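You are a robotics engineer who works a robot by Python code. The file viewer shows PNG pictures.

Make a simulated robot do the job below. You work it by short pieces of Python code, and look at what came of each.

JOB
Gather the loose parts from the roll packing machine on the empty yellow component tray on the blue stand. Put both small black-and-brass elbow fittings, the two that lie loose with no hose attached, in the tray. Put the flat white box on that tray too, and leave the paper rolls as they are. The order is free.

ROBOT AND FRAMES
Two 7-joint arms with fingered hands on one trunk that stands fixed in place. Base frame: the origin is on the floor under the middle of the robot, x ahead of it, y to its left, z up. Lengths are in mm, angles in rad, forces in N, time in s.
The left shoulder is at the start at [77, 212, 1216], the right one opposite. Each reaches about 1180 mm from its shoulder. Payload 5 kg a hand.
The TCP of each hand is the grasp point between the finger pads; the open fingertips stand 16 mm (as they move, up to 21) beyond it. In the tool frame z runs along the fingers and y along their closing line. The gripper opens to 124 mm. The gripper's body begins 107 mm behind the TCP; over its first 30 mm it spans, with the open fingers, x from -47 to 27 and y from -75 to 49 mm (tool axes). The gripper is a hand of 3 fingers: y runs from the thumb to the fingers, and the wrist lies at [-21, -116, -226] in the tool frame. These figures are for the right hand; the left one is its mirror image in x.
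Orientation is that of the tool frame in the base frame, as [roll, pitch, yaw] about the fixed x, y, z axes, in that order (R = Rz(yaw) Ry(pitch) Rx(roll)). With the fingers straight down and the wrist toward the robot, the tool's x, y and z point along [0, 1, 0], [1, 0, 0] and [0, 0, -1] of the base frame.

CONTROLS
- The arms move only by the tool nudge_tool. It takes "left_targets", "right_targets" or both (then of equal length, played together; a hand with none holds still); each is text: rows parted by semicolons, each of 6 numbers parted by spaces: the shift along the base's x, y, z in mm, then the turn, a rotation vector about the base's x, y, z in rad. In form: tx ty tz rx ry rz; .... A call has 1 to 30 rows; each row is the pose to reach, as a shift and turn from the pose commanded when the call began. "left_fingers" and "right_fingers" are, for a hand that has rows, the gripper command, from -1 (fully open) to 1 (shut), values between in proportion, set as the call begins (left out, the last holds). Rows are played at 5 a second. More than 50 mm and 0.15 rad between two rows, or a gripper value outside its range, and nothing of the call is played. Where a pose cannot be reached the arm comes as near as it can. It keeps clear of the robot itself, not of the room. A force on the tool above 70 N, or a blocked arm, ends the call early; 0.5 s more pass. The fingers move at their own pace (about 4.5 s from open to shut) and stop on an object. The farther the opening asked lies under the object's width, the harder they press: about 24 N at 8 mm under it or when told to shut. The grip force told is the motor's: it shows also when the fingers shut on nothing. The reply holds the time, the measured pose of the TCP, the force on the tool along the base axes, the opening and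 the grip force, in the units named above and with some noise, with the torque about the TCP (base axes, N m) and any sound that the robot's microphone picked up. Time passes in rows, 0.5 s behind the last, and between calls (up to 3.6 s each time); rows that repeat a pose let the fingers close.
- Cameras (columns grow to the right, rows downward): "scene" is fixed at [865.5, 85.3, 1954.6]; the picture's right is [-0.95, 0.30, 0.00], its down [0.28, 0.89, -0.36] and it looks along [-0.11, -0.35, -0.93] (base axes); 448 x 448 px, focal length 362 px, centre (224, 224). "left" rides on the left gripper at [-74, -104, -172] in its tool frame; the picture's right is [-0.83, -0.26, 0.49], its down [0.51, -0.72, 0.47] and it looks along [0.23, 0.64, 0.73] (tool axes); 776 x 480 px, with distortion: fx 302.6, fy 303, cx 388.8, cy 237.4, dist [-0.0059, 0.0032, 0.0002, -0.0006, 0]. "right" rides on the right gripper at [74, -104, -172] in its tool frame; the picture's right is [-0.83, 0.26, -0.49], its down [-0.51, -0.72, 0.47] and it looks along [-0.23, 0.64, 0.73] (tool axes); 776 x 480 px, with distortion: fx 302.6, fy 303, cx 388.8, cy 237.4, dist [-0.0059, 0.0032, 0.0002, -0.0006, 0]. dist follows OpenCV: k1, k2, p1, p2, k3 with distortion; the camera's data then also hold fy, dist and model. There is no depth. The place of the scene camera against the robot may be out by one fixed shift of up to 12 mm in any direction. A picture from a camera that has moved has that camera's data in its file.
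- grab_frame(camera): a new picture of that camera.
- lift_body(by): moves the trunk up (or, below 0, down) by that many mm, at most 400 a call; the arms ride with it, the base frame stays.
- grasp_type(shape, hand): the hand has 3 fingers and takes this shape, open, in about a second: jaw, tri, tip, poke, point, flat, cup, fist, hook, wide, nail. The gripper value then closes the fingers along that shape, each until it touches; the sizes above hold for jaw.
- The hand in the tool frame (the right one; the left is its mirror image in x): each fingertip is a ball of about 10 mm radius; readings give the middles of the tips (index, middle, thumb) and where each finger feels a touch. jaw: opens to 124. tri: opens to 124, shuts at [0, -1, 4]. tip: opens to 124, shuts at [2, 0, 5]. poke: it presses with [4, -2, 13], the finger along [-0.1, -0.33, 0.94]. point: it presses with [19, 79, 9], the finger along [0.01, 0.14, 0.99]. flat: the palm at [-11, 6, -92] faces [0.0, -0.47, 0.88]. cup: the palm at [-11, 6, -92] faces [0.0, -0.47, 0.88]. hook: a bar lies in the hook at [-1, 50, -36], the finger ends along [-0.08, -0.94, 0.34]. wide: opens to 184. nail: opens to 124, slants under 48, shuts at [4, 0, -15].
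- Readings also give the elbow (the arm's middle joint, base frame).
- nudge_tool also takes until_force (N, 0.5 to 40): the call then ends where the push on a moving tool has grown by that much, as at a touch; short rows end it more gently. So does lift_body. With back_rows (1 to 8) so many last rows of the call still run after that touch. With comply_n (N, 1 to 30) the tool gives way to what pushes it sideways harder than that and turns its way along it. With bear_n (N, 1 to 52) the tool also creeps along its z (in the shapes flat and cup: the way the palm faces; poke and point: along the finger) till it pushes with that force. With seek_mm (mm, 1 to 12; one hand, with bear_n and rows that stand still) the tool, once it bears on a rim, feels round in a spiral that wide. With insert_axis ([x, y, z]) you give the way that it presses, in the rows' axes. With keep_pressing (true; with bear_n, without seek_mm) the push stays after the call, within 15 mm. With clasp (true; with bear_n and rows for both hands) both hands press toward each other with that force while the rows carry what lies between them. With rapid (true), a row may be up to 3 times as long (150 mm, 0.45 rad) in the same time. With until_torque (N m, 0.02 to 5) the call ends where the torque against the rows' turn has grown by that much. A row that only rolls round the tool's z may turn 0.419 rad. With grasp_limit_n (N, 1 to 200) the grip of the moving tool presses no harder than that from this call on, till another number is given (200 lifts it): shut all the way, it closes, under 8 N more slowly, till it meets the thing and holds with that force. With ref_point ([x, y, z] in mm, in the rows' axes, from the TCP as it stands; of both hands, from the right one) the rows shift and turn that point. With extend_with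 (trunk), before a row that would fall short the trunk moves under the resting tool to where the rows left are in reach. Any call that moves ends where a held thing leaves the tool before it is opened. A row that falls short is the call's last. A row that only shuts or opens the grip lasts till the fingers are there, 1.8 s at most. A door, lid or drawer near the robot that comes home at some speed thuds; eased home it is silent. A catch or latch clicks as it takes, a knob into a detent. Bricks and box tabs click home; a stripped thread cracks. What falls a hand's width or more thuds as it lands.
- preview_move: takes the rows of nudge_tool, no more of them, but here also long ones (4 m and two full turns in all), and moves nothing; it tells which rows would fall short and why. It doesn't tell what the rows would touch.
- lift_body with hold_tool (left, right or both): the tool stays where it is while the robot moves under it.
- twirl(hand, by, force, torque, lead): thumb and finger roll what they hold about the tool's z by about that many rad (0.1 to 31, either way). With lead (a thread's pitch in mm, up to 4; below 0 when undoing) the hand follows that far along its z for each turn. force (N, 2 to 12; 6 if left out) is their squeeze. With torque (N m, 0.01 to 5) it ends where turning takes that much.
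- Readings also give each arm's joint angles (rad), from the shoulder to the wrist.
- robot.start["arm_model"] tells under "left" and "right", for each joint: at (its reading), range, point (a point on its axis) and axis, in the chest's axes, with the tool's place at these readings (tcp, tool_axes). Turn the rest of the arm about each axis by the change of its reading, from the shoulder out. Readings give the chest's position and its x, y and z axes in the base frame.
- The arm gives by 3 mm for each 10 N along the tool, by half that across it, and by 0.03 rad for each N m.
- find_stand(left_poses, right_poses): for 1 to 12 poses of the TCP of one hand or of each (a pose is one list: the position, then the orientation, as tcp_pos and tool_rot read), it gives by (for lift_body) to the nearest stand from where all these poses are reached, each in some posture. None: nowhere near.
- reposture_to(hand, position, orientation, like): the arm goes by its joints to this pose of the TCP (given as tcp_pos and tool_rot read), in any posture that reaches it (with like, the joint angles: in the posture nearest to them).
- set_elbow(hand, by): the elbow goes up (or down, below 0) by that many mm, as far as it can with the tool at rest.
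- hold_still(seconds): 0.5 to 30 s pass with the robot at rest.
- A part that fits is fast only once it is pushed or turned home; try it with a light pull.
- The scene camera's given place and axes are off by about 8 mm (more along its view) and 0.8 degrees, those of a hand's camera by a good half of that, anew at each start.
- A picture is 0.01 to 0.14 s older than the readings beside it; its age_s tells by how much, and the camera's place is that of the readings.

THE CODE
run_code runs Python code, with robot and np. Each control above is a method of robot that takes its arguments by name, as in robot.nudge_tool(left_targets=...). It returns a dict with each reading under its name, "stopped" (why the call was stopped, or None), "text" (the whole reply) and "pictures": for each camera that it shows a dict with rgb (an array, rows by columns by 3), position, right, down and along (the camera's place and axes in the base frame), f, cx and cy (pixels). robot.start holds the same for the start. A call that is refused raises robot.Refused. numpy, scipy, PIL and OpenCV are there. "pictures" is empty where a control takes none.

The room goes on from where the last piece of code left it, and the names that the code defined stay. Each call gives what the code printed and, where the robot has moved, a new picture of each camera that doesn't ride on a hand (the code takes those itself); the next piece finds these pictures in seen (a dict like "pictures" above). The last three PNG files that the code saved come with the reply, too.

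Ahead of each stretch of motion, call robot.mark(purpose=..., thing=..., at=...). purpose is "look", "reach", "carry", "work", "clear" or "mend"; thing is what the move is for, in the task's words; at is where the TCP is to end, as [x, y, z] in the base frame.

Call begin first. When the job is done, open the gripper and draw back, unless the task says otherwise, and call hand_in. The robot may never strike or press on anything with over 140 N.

Request:
begin()

```text
The code runs in /workdir/runs/start0.
time_s: 0.0
left_tcp_pos: [754.7, 1.8, 1260.2]
left_tool_rot: [3.141, 0.0, 1.571]
left_ft_force: [-0.5, 0.4, -0.2]
left_ft_torque: [0.0, -0.01, 0.0]
left_gripper_width: 123.8
left_finger_force: 0.0
left_shape: jaw
left_fingertips: [[-8.8, 71.0, 3.8], [16.1, 70.9, 4.9], [-0.4, -71.8, 0.9]]
left_joint angles: [2.169, 0.452, -1.101, 1.735, -2.039, 1.829, -2.039]
left_elbow: [520.6, 389.8, 1271.9]
right_tcp_pos: [519.7, -587.6, 1263.8]
right_tool_rot: [3.141, -0.001, 1.571]
right_ft_force: [0.3, -0.4, 0.3]
right_ft_torque: [-0.01, 0.03, -0.02]
right_gripper_width: 123.7
right_finger_force: 0.1
right_shape: jaw
right_fingertips: [[9.1, 71.0, 4.0], [-16.4, 72.2, 5.1], [0.0, -72.7, 2.1]]
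right_joint angles: [1.077, 2.183, -0.412, 1.93, 2.077, -0.962, 0.089]
right_elbow: [-38.9, -611.9, 1451.0]
trunk travel left (down, up): [-411.0, 153.0]
chest position: [59.3, -0.6, 1225.0]
chest axes: [[0.8748, 0.0, -0.4844], [0.0, 1.0, 0.0], [0.4844, 0.0, 0.8748]]
at 0 s; pictures: scene
```

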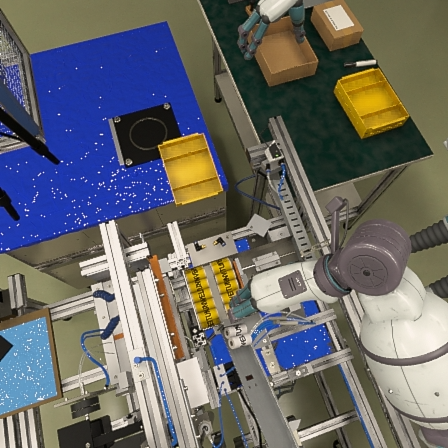

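```python
from PIL import Image
import cv2, json
print(robot.start.keys())
print(robot.start['arm_model'])
def grab(c):
    r=robot.grab_frame(camera=c)
    return r['pictures'][c]
P={}
for c in ['scene','left','right']:
    P[c]=grab(c)
    print(c,{k:v for k,v in P[c].items() if k!='rgb'})
Image.fromarray(P['scene']['rgb']).resize((1344,1344),Image.BICUBIC).save('scene.png')
Image.fromarray(P['left']['rgb']).resize((1552,960),Image.BICUBIC).save('left.png')
Image.fromarray(P['right']['rgb']).resize((1552,960),Image.BICUBIC).save('right.png')
```

```text
dict_keys(['stopped', 'text', 'time_s', 'left_tcp_pos', 'left_tool_rot', 'left_ft_force', 'left_ft_torque', 'left_gripper_width', 'left_finger_force', 'left_shape', 'left_fingertips', 'left_joint angles', 'left_elbow', 'right_tcp_pos', 'right_tool_rot', 'right_ft_force', 'right_ft_torque', 'right_gripper_width', 'right_finger_force', 'right_shape', 'right_fingertips', 'right_joint angles', 'right_elbow', 'trunk travel left (down, up)', 'chest position', 'chest axes', 'pictures', 'arm_model'])
{'left': {'at': [2.16892, 0.45291, -1.10113, 1.73538, -2.03924, 1.82858, -2.03924], 'range': [[-1.15192, 2.96706], [-0.40143, 2.56563], [-2.56563, 2.56563], [0.03491, 2.51327], [-2.86234, 2.86234], [-2.00713, 2.00713], [-3.00197, 3.00197]], 'point': [[20.0, 127.9, 0.0], [20.0, 211.7, 0.0], [126.6, 274.5, 72.7], [377.9, 392.3, 263.6], [396.8, 281.1, 356.0], [380.3, 22.1, 507.0], [430.6, 22.1, 484.6]], 'axis': [[0.0, -1.0, 0.0], [-0.5631, 0.0, 0.8264], [-0.7431, -0.4376, -0.5064], [0.6658, -0.4069, -0.6254], [0.055, 0.8627, -0.5027], [0.3633, 0.4517, 0.8149], [-0.9134, 0.0, 0.4071]], 'slides': [False, False, False, False, False, False, False], 'tcp': [590.9, 0.7, 365.8], 'tool_axes': [[0.0, 1.0, -0.0001], [0.8748, 0.0001, 0.4844], [0.4844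, -0.0001, -0.8748]]}, 'right': {'at': [1.07617, 2.18288, -0.41172, 1.93086, 2.07642, -0.96115, 0.08884], 'range': [[-1.15192, 2.96706], [-0.40143, 2.56563], [-2.56563, 2.56563], [0.03491, 2.51327], [-2.86234, 2.86234], [-2.00713, 2.00713], [-3.00197, 3.00197]], 'point': [[20.0, -128.0, 0.0], [20.0, -211.7, 0.0], [-52.6, -329.2, 39.1], [-196.0, -611.5, 153.9], [-83.0, -631.6, 243.8], [173.8, -609.7, 397.9], [224.1, -609.6, 375.5]], 'axis': [[0.0, -1.0, 0.0], [-0.4748, 0.0, -0.8801], [-0.5057, -0.8185, 0.2728], [-0.4701, 0.5265, 0.7084], [0.8552, 0.0731, 0.5132], [0.0366, -0.996, 0.081], [0.9136, 0.0005, -0.4067]], 'slides': [False, False, False, False, False, False, False], 'tcp': [384.4, -588.2, 256.8], 'tool_axes': [[-0.0005, 1.0, 0.0001], [0.8746, 0.0004, 0.4849], [0.4849, 0.0003, -0.8746]]}}
scene {'position': array([ 865.5,   85.3, 1954.6]), 'right': array([-0.9539,  0.3001,  0.    ]), 'down': array([ 0.2797,  0.8891, -0.3623]), 'along': array([-0.1087, -0.3456, -0.932 ]), 'f': 362.0, 'cx': 224.0, 'cy': 224.0, 'age_s': 0.118}
left {'position': array([ 649.4,  -73.6, 1431. ]), 'right': array([-0.2627, -0.8302, -0.4917]), 'down': array([-0.7209,  0.5076, -0.4717]), 'along': array([ 0.6412,  0.2306, -0.7319]), 'f': 302.6, 'cx': 388.8, 'cy': 237.4, 'fy': 303.0, 'dist': array([-0.0059,  0.0032,  0.0002, -0.0006,  0.    ]), 'model': 'radial', 'age_s': 0.049}
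right {'position': array([ 416., -514., 1436.]), 'right': array([ 0.2625, -0.8308,  0.4909]), 'down': array([-0.7207, -0.5071, -0.4727]), 'along': array([ 0.6416, -0.2297, -0.7319]), 'f': 302.6, 'cx': 388.8, 'cy': 237.4, 'fy': 303.0, 'dist': array([-0.0059,  0.0032,  0.0002, -0.0006,  0.    ]), 'model': 'radial', 'age_s': 0.043}
at 0 s; pictures: scene.png, left.png, right.png
```

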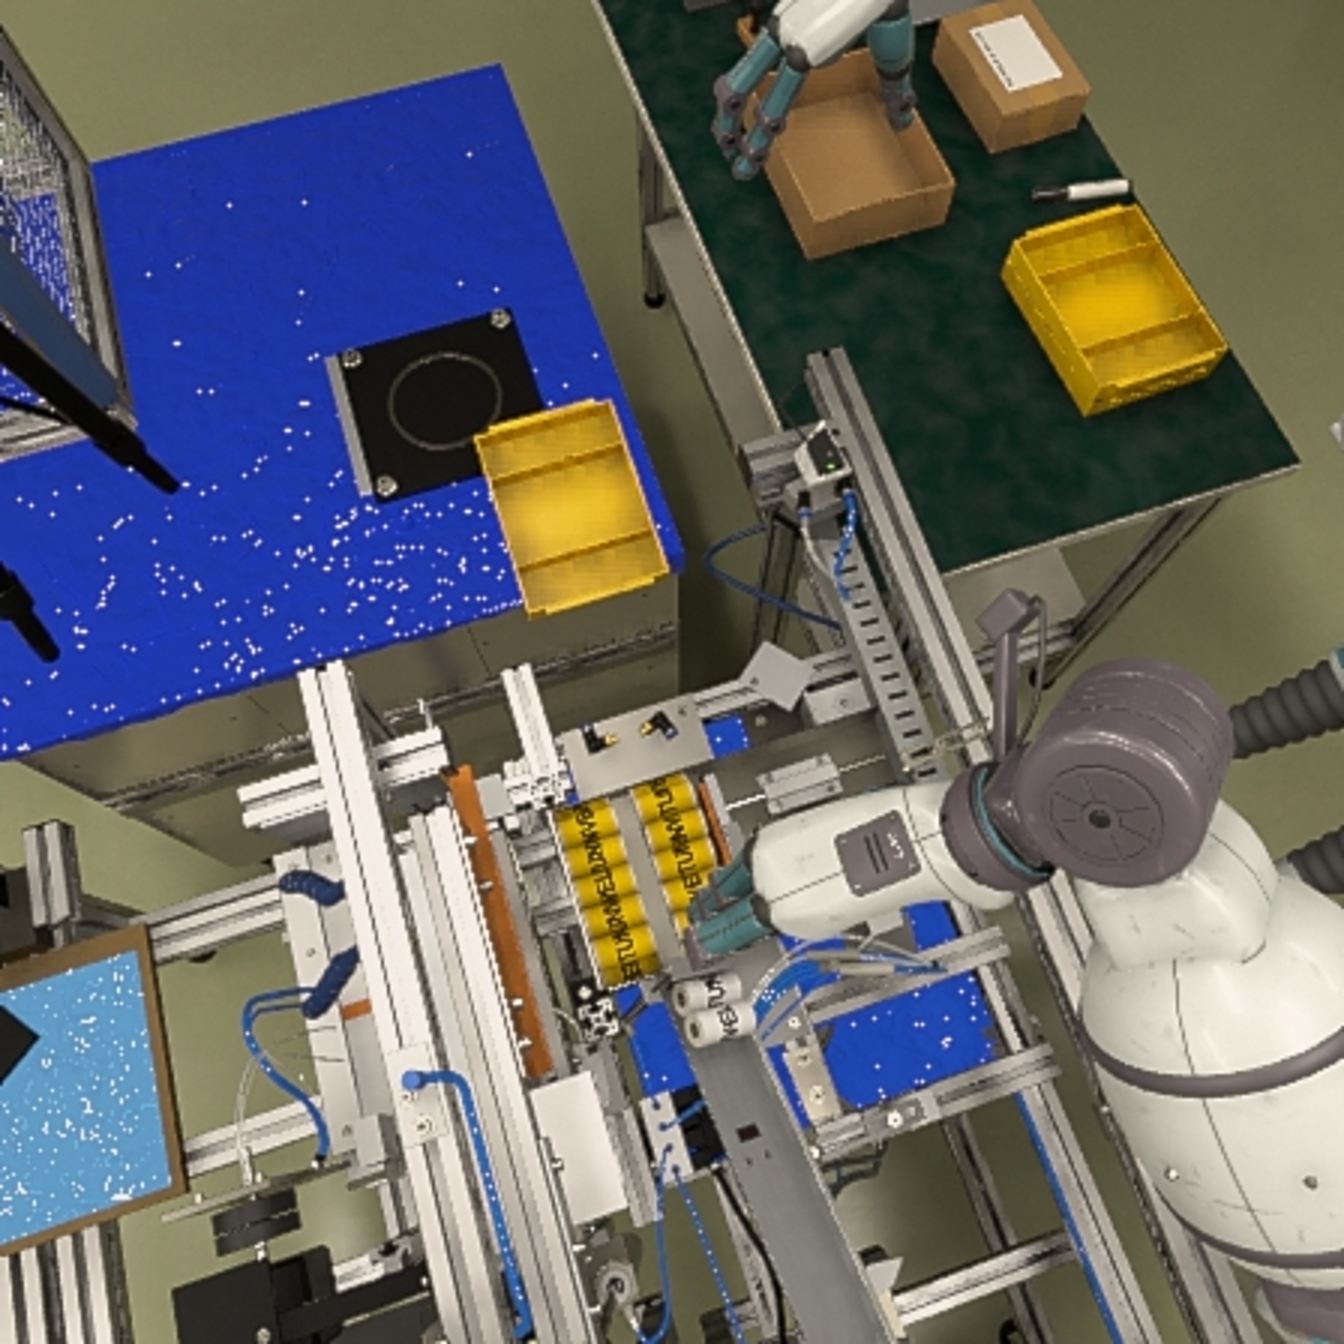

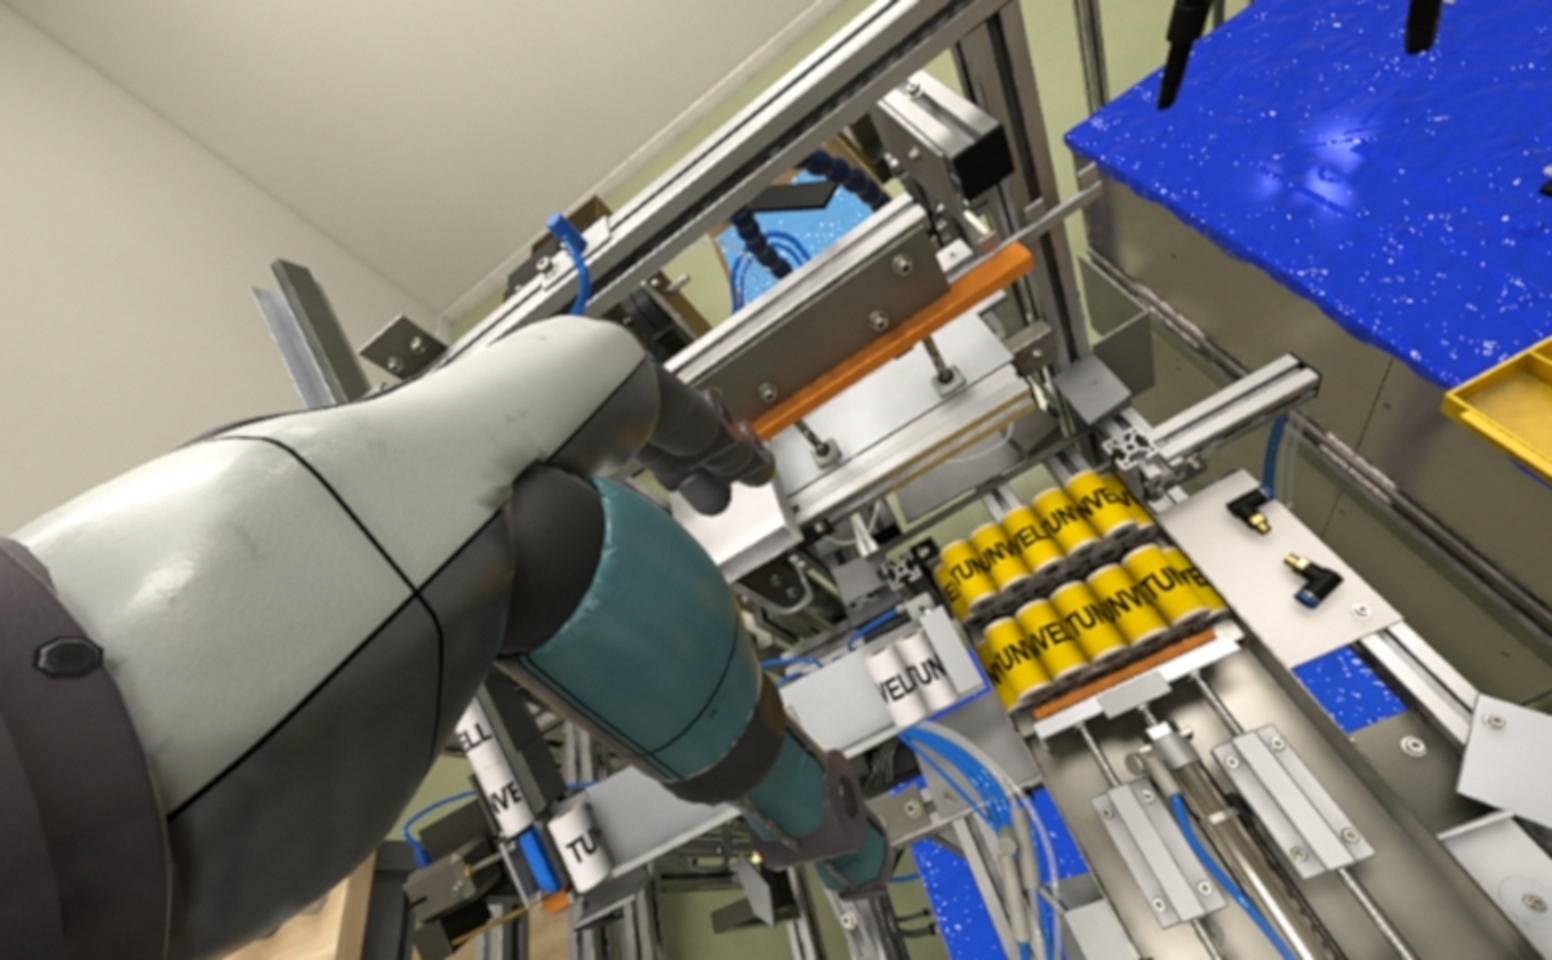

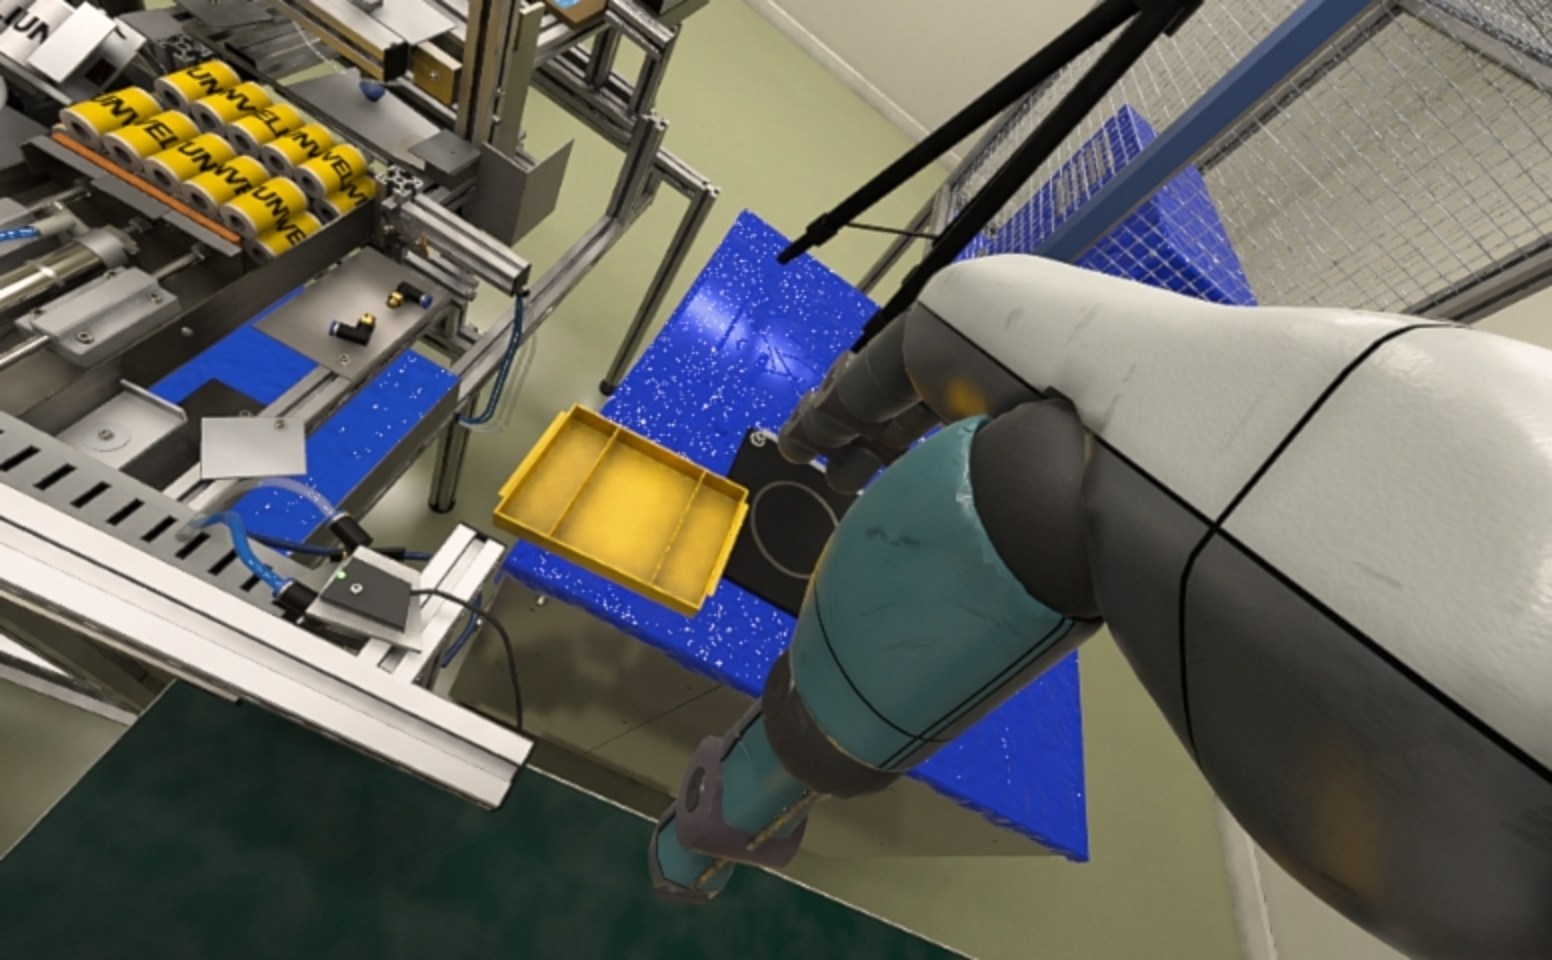

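```python
from scipy.spatial.transform import Rotation as Rot
def ray(p,u,v):
    if 'dist' in p:
        K=np.array([[p['f'],0,p['cx']],[0,p.get('fy',p['f']),p['cy']],[0,0,1]])
        x,y=cv2.undistortPoints(np.array([[[u,v]]],float),K,np.array(p['dist']))[0,0]
    else:
        x=(u-p['cx'])/p['f'];y=(v-p['cy'])/p['f']
    d=np.array(p['along'])+x*np.array(p['right'])+y*np.array(p['down'])
    return np.array(p['position'],float),d/np.linalg.norm(d)
def tri(obs):
    A=np.zeros((3,3));b=np.zeros(3);rs=[]
    for p,u,v in obs:
        o,d=ray(p,u,v);M=np.eye(3)-np.outer(d,d);A+=M;b+=M@o;rs.append((o,M))
    X=np.linalg.solve(A,b)
    return X.round(1),[round(float(np.linalg.norm(M@(X-o))),1) for o,M in rs]
def onz(p,u,v,z):
    o,d=ray(p,u,v);return (o+d*(z-o[2])/d[2]).round(1)
def proj(p,X):
    X=np.atleast_2d(np.array(X,float))-p['position']
    c=np.stack([X@p['right'],X@p['down'],X@p['along']],1)
    K=np.array([[p['f'],0,p['cx']],[0,p.get('fy',p['f']),p['cy']],[0,0,1]])
    return cv2.projectPoints(c,np.zeros(3),np.zeros(3),K,np.array(p.get('dist',np.zeros(5))))[0][:,0]
def crop(p,x0,y0,x1,y1,name,s=None,grid=10,marks=None,gamma=1.0):
    if s is None: s=max(1,int(1200/max(x1-x0,y1-y0)))
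    a=p['rgb'][y0:y1,x0:x1]
    if gamma!=1: a=(255*(a/255.)**gamma).astype(np.uint8)
    a=cv2.resize(np.ascontiguousarray(a),None,fx=s,fy=s,interpolation=cv2.INTER_CUBIC)
    # pixel index u has its centre at (u-x0+.5)*s
    for u in range((x0//grid+1)*grid,x1,grid):
        X=int((u-x0+.5)*s);cv2.line(a,(X,0),(X,10),(255,0,0),1);cv2.putText(a,str(u),(X-14,24),0,0.45,(255,0,0),1)
        for v in range((y0//grid+1)*grid,y1,grid):
            cv2.circle(a,(X,int((v-y0+.5)*s)),1,(255,0,0),-1)
    for v in range((y0//grid+1)*grid,y1,grid):
        Y=int((v-y0+.5)*s);cv2.line(a,(0,Y),(10,Y),(255,0,0),1);cv2.putText(a,str(v),(12,Y+5),0,0.45,(255,0,0),1)
    if marks is not None:
        for u,v in marks:
            cv2.drawMarker(a,(int((u-x0+.5)*s),int((v-y0+.5)*s)),(0,255,0),cv2.MARKER_CROSS,14,1)
    Image.fromarray(a).save(name)
def avg(c,n=6):
    ps=[grab(c) for i in range(n)]
    p=dict(ps[-1]);p['rgb']=np.mean([q['rgb'].astype(float) for q in ps],0).round().astype(np.uint8)
    for k in ['position','right','down','along']: p[k]=np.mean([q[k] for q in ps],0)
    return p
S0=avg('scene');L0=avg('left');R0=avg('right')
crop(S0,150,320,250,430,'a.png')
crop(L0,310,200,440,330,'b.png')
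crop(S0,170,205,280,285,'c.png')
```

```text
at 0 s; pictures: a.png, b.png, c.png
```

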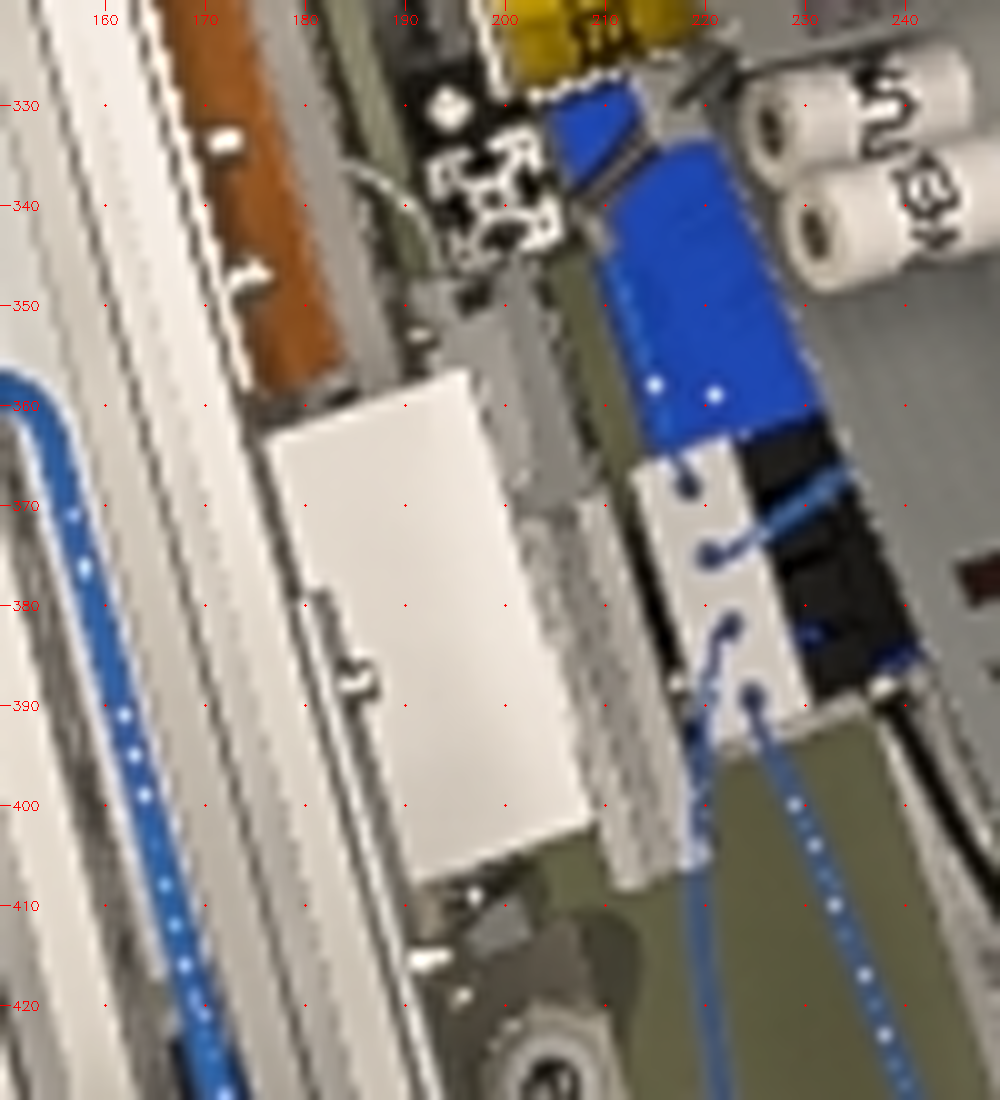

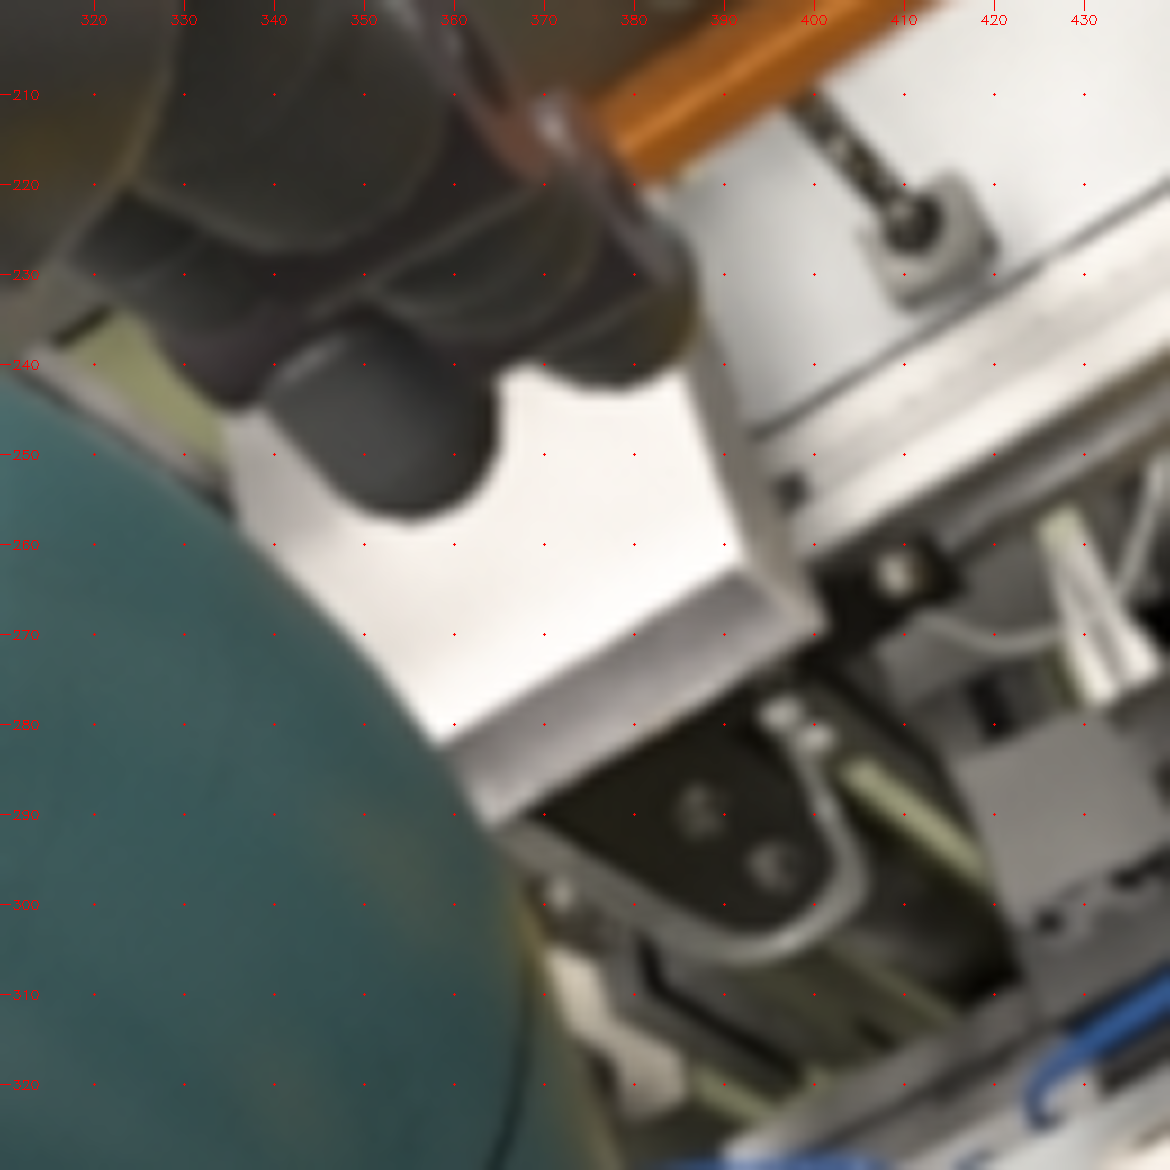

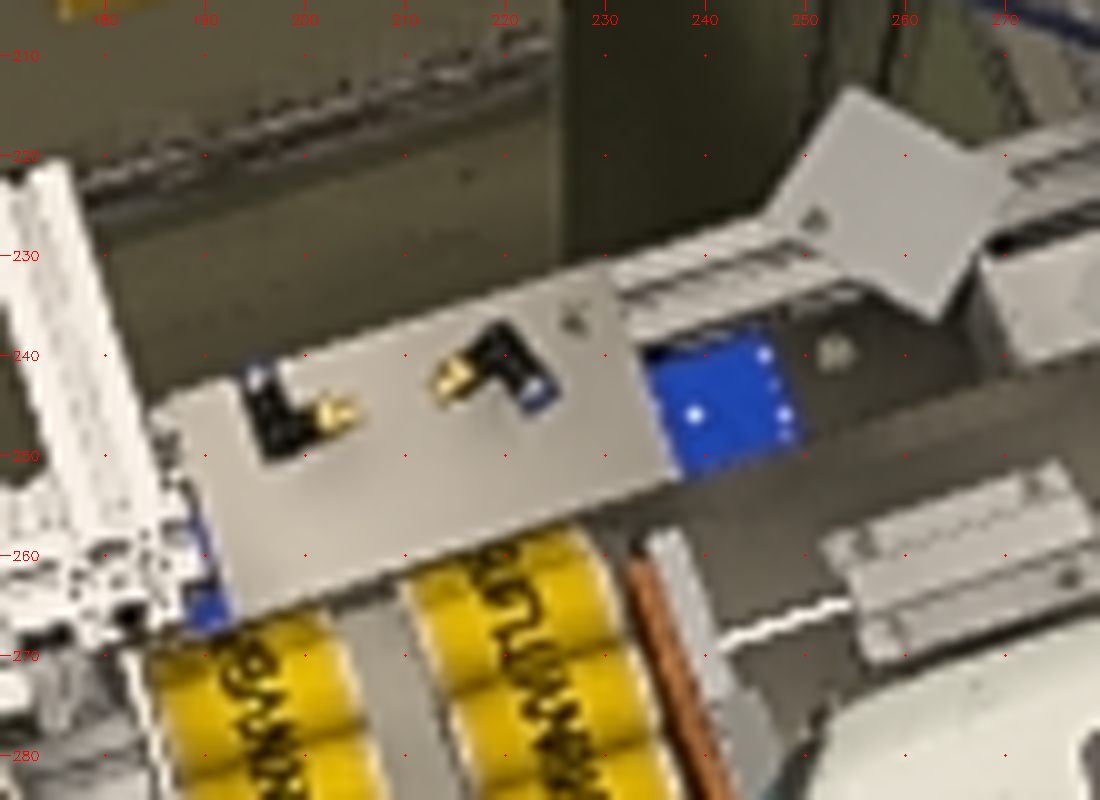

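```python
crop(L0,570,220,720,350,'a.png')
crop(R0,110,100,270,250,'b.png')
crop(R0,235,190,395,320,'c.png')
print(tri([(S0,196.3,356.5),(L0,392,261.5)]))
```

```text
(array([ 921.1,   49.2, 1068.7]), [0.2, 0.2])
at 0 s; pictures: a.png, b.png, c.png
```

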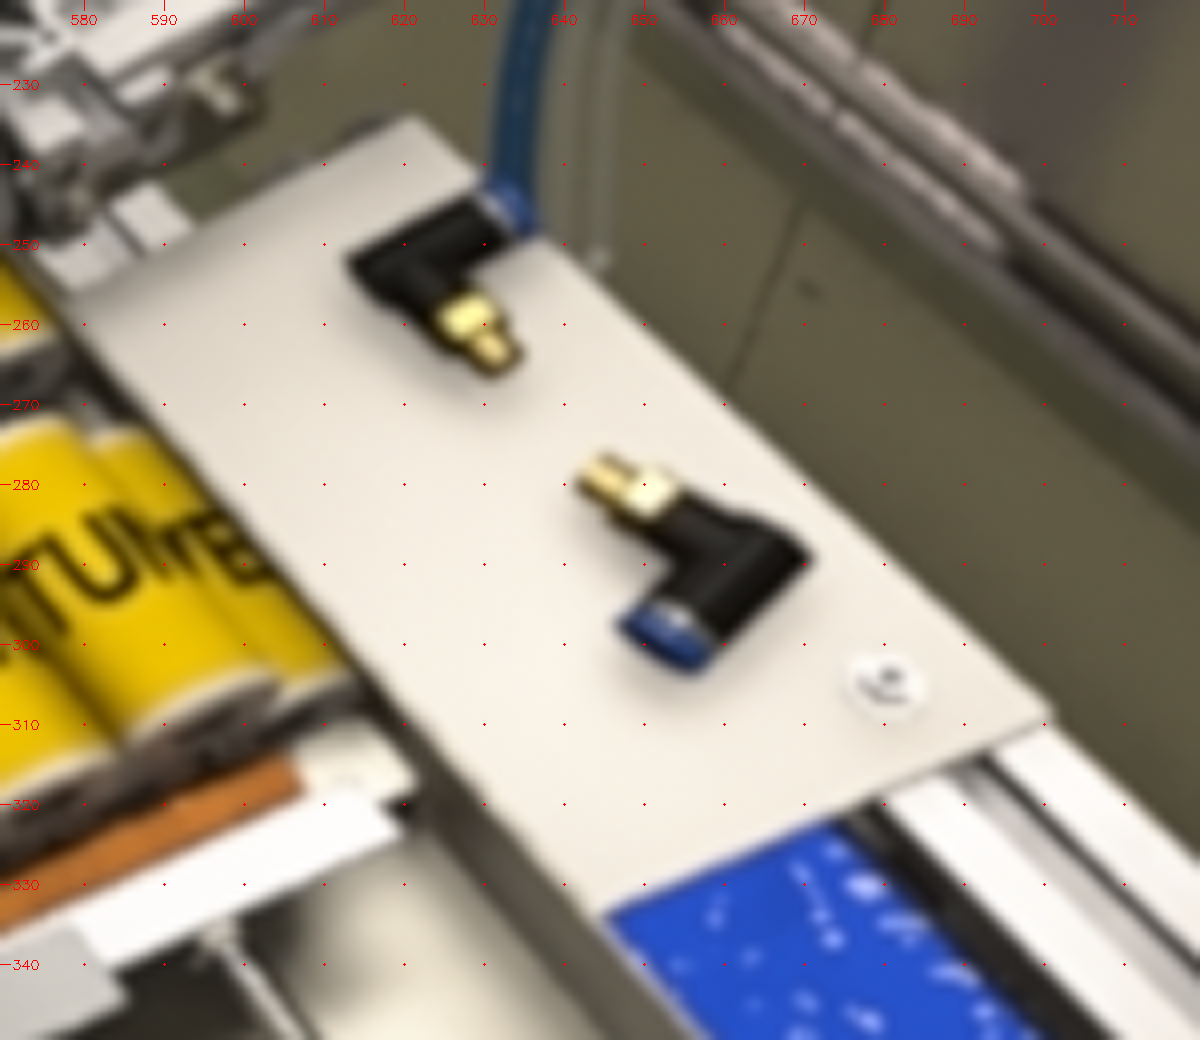

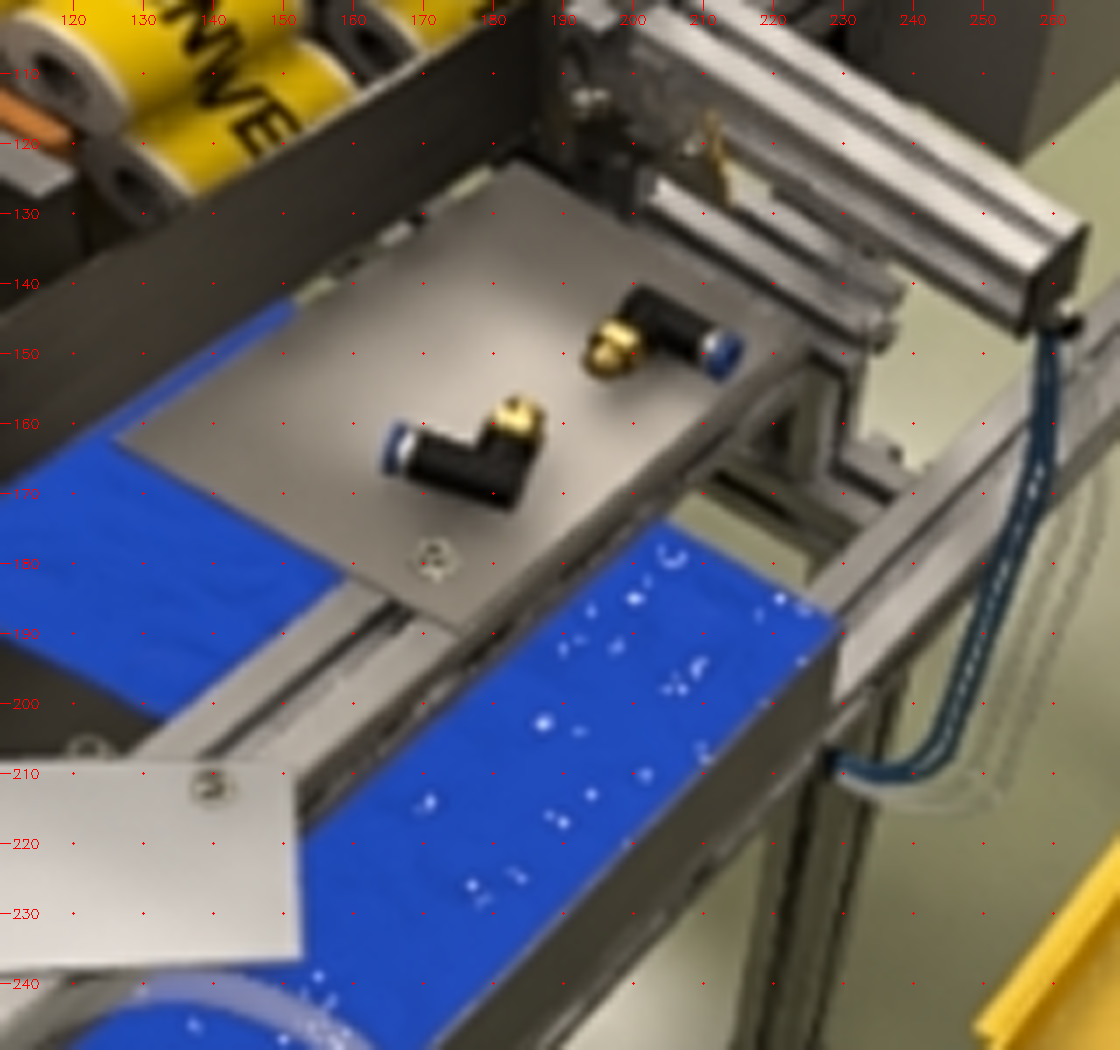

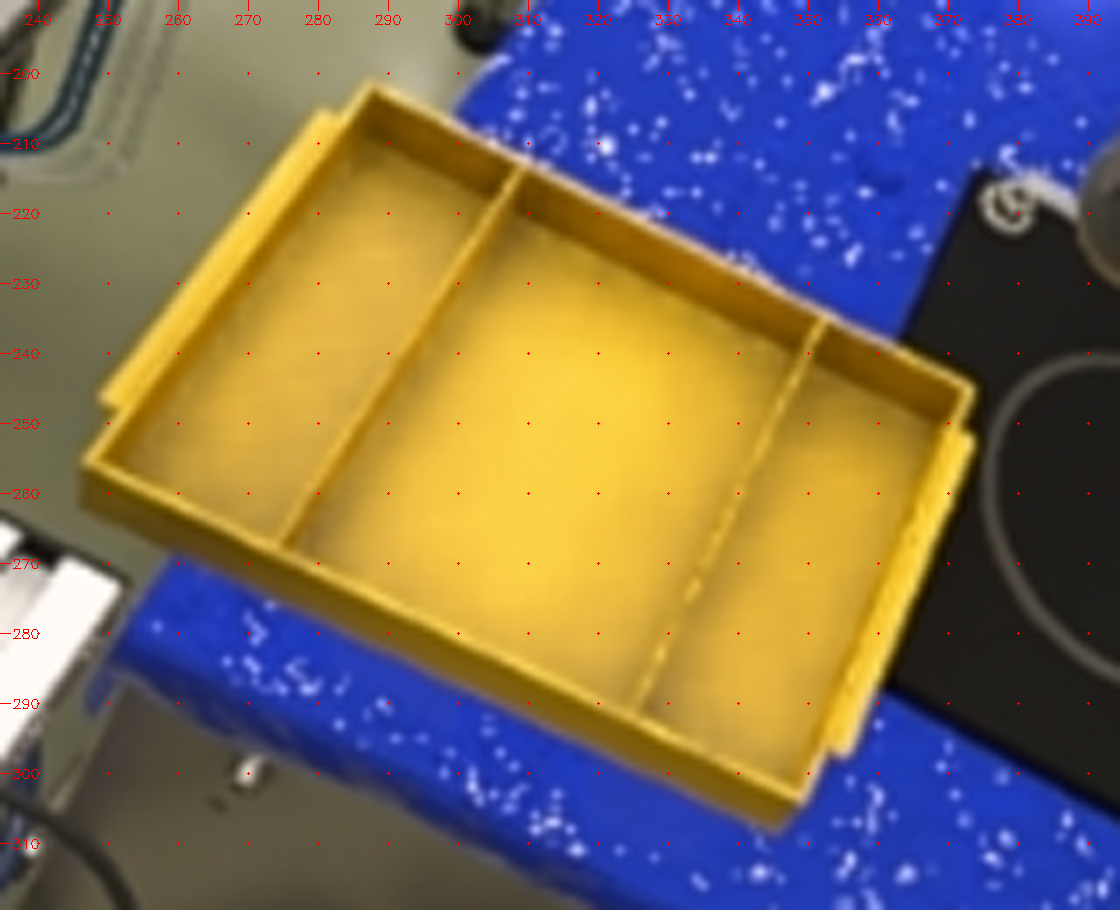

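```python
crop(S0,145,120,245,220,'a.png')
crop(L0,680,140,776,270,'b.png')
crop(R0,0,0,260,130,'c.png',s=6)
print('screw',tri([(S0,226.8,236.7),(L0,680.5,304.3),(R0,171.5,179.3)]))
print('screw LR',tri([(L0,680.5,304.3),(R0,171.5,179.3)]))
print('plate corner',tri([(S0,229.7,230.8),(L0,701,308.5),(R0,175.5,190)]))
print('plate corner LR',tri([(L0,701,308.5),(R0,175.5,190)]))
print('hex A',tri([(S0,215,242),(L0,650.5,281.5),(R0,183.3,159.5)]))
print('blue A',tri([(S0,223.5,244.3),(L0,652.3,300),(R0,166,163.7)]))
print('hex B',tri([(S0,202.6,246.2),(L0,628,259.3),(R0,197.3,149)]))
print('blue B',tri([(S0,195,241.3),(L0,633.7,245.5),(R0,213,150.3)]))
```

```text
screw (array([ 742.8, -262.5,  892.7]), [4.4, 0.2, 4.3])
screw LR (array([ 740.6, -261.1,  894. ]), [2.0, 2.0])
plate corner (array([ 728.9, -278.9,  889.6]), [4.1, 1.0, 3.7])
plate corner LR (array([ 727.8, -277.1,  889.2]), [1.7, 1.7])
hex A (array([ 783.6, -253.4,  903.5]), [4.4, 2.0, 2.7])
blue A (array([ 760.7, -239. ,  899.9]), [4.8, 1.1, 3.8])
hex B (array([ 824.2, -253.1,  901.1]), [3.5, 0.4, 3.2])
blue B (array([ 840.9, -274.1,  900.8]), [5.1, 2.2, 3.3])
at 0 s; pictures: a.png, b.png, c.png
```

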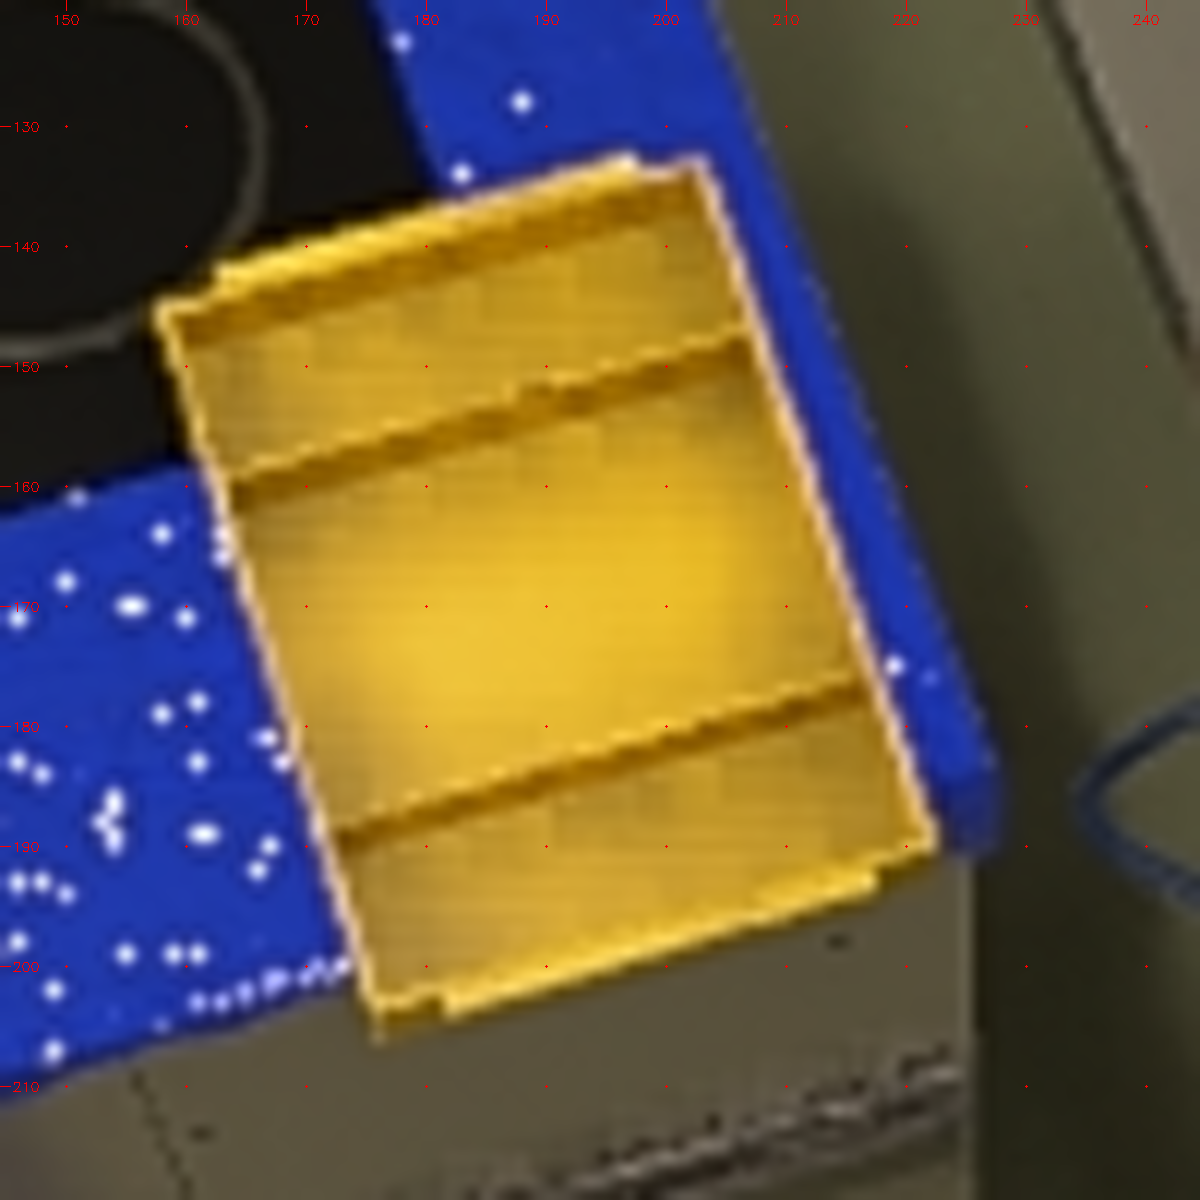

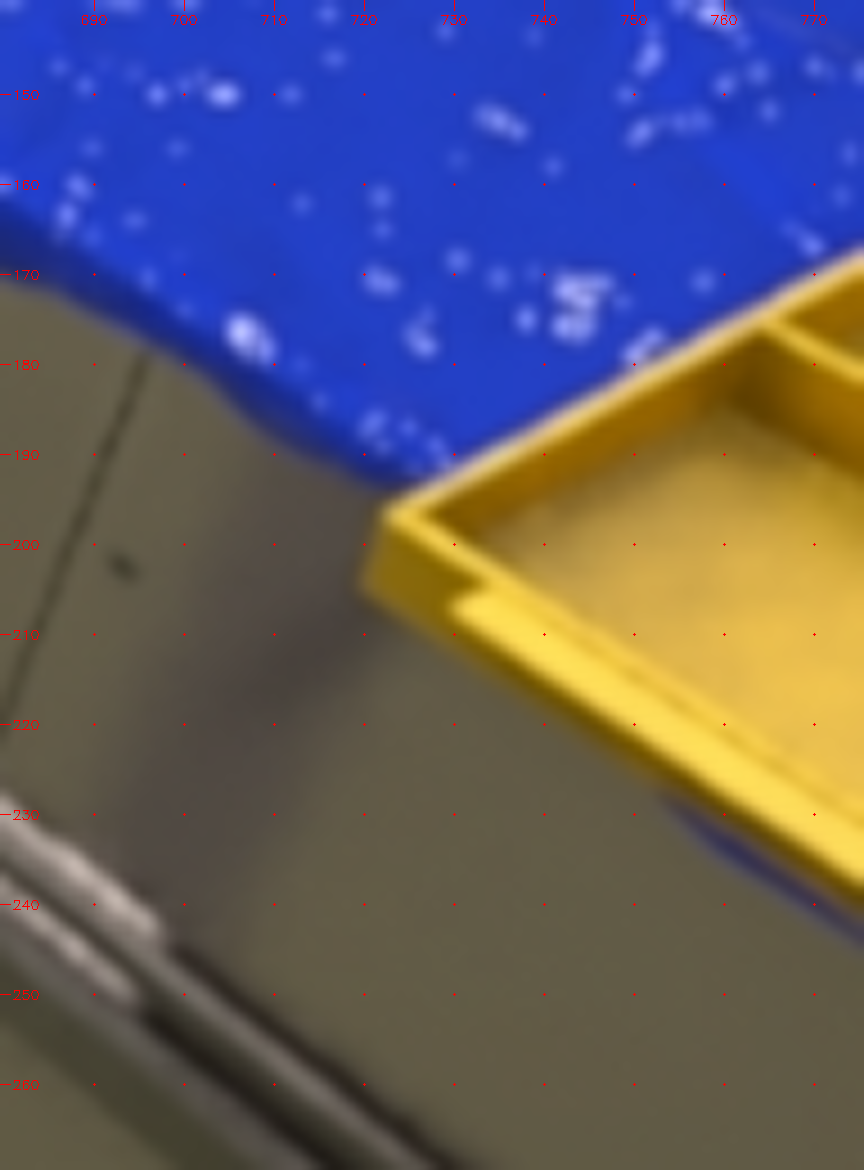

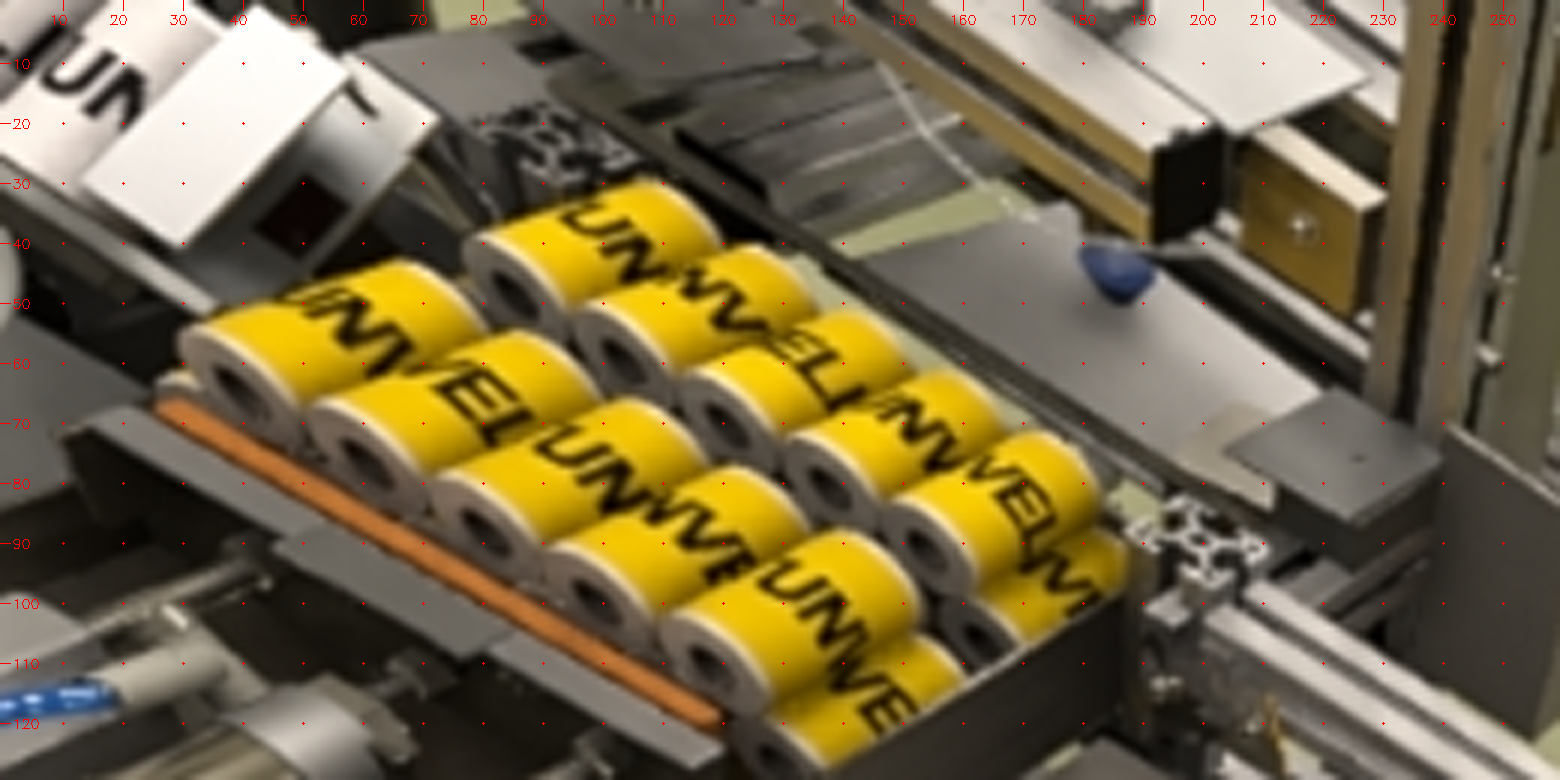

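```python
print('tray far-left',tri([(S0,175.7,203.6),(L0,722.5,196.5),(R0,287.7,202.3)]))
print('tray near-left',tri([(S0,222.3,190),(R0,247,255.3)]))
print('tray near-right',tri([(S0,203,132.7),(R0,349,304)]))
print('tray far-right',tri([(S0,157.7,145),(R0,373.2,245)]))
print('div1 far',tri([(S0,171.2,188.3),(L0,764,175),(R0,309,213.3)]))
print('div1 near',tri([(S0,217,175.5),(R0,274,267.8)]))
print('div2 far',tri([(S0,162.7,159.2),(R0,352,235)]))
print('div2 near',tri([(S0,207.2,146.6),(R0,325,292)]))
print('tray bottom far-left',tri([(S0,176,206.3),(L0,719.7,205)]))
crop(L0,250,20,580,290,'a.png',s=4,grid=20)
crop(S0,80,210,260,448,'b.png',s=6)
crop(L0,0,0,388,480,'c.png',s=3,grid=20)
```

```text
tray far-left (array([ 866.8, -441.4,  844.3]), [4.2, 1.0, 3.2])
tray near-left (array([ 701.8, -440.4,  849.8]), [4.9, 4.9])
tray near-right (array([ 702.8, -665.4,  870.1]), [6.6, 6.6])
tray far-right (array([ 869.7, -665.6,  869.4]), [5.1, 5.1])
div1 far (array([ 866. , -496.5,  851.7]), [5.6, 1.2, 4.5])
div1 near (array([ 703.3, -496.7,  853.6]), [5.1, 5.1])
div2 far (array([ 866.8, -608.4,  864. ]), [4.8, 4.8])
div2 near (array([ 703.9, -609.6,  864.7]), [6.3, 6.3])
tray bottom far-left (array([ 871.1, -454.5,  801.1]), [1.2, 1.2])
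at 0 s; pictures: a.png, b.png, c.png
```

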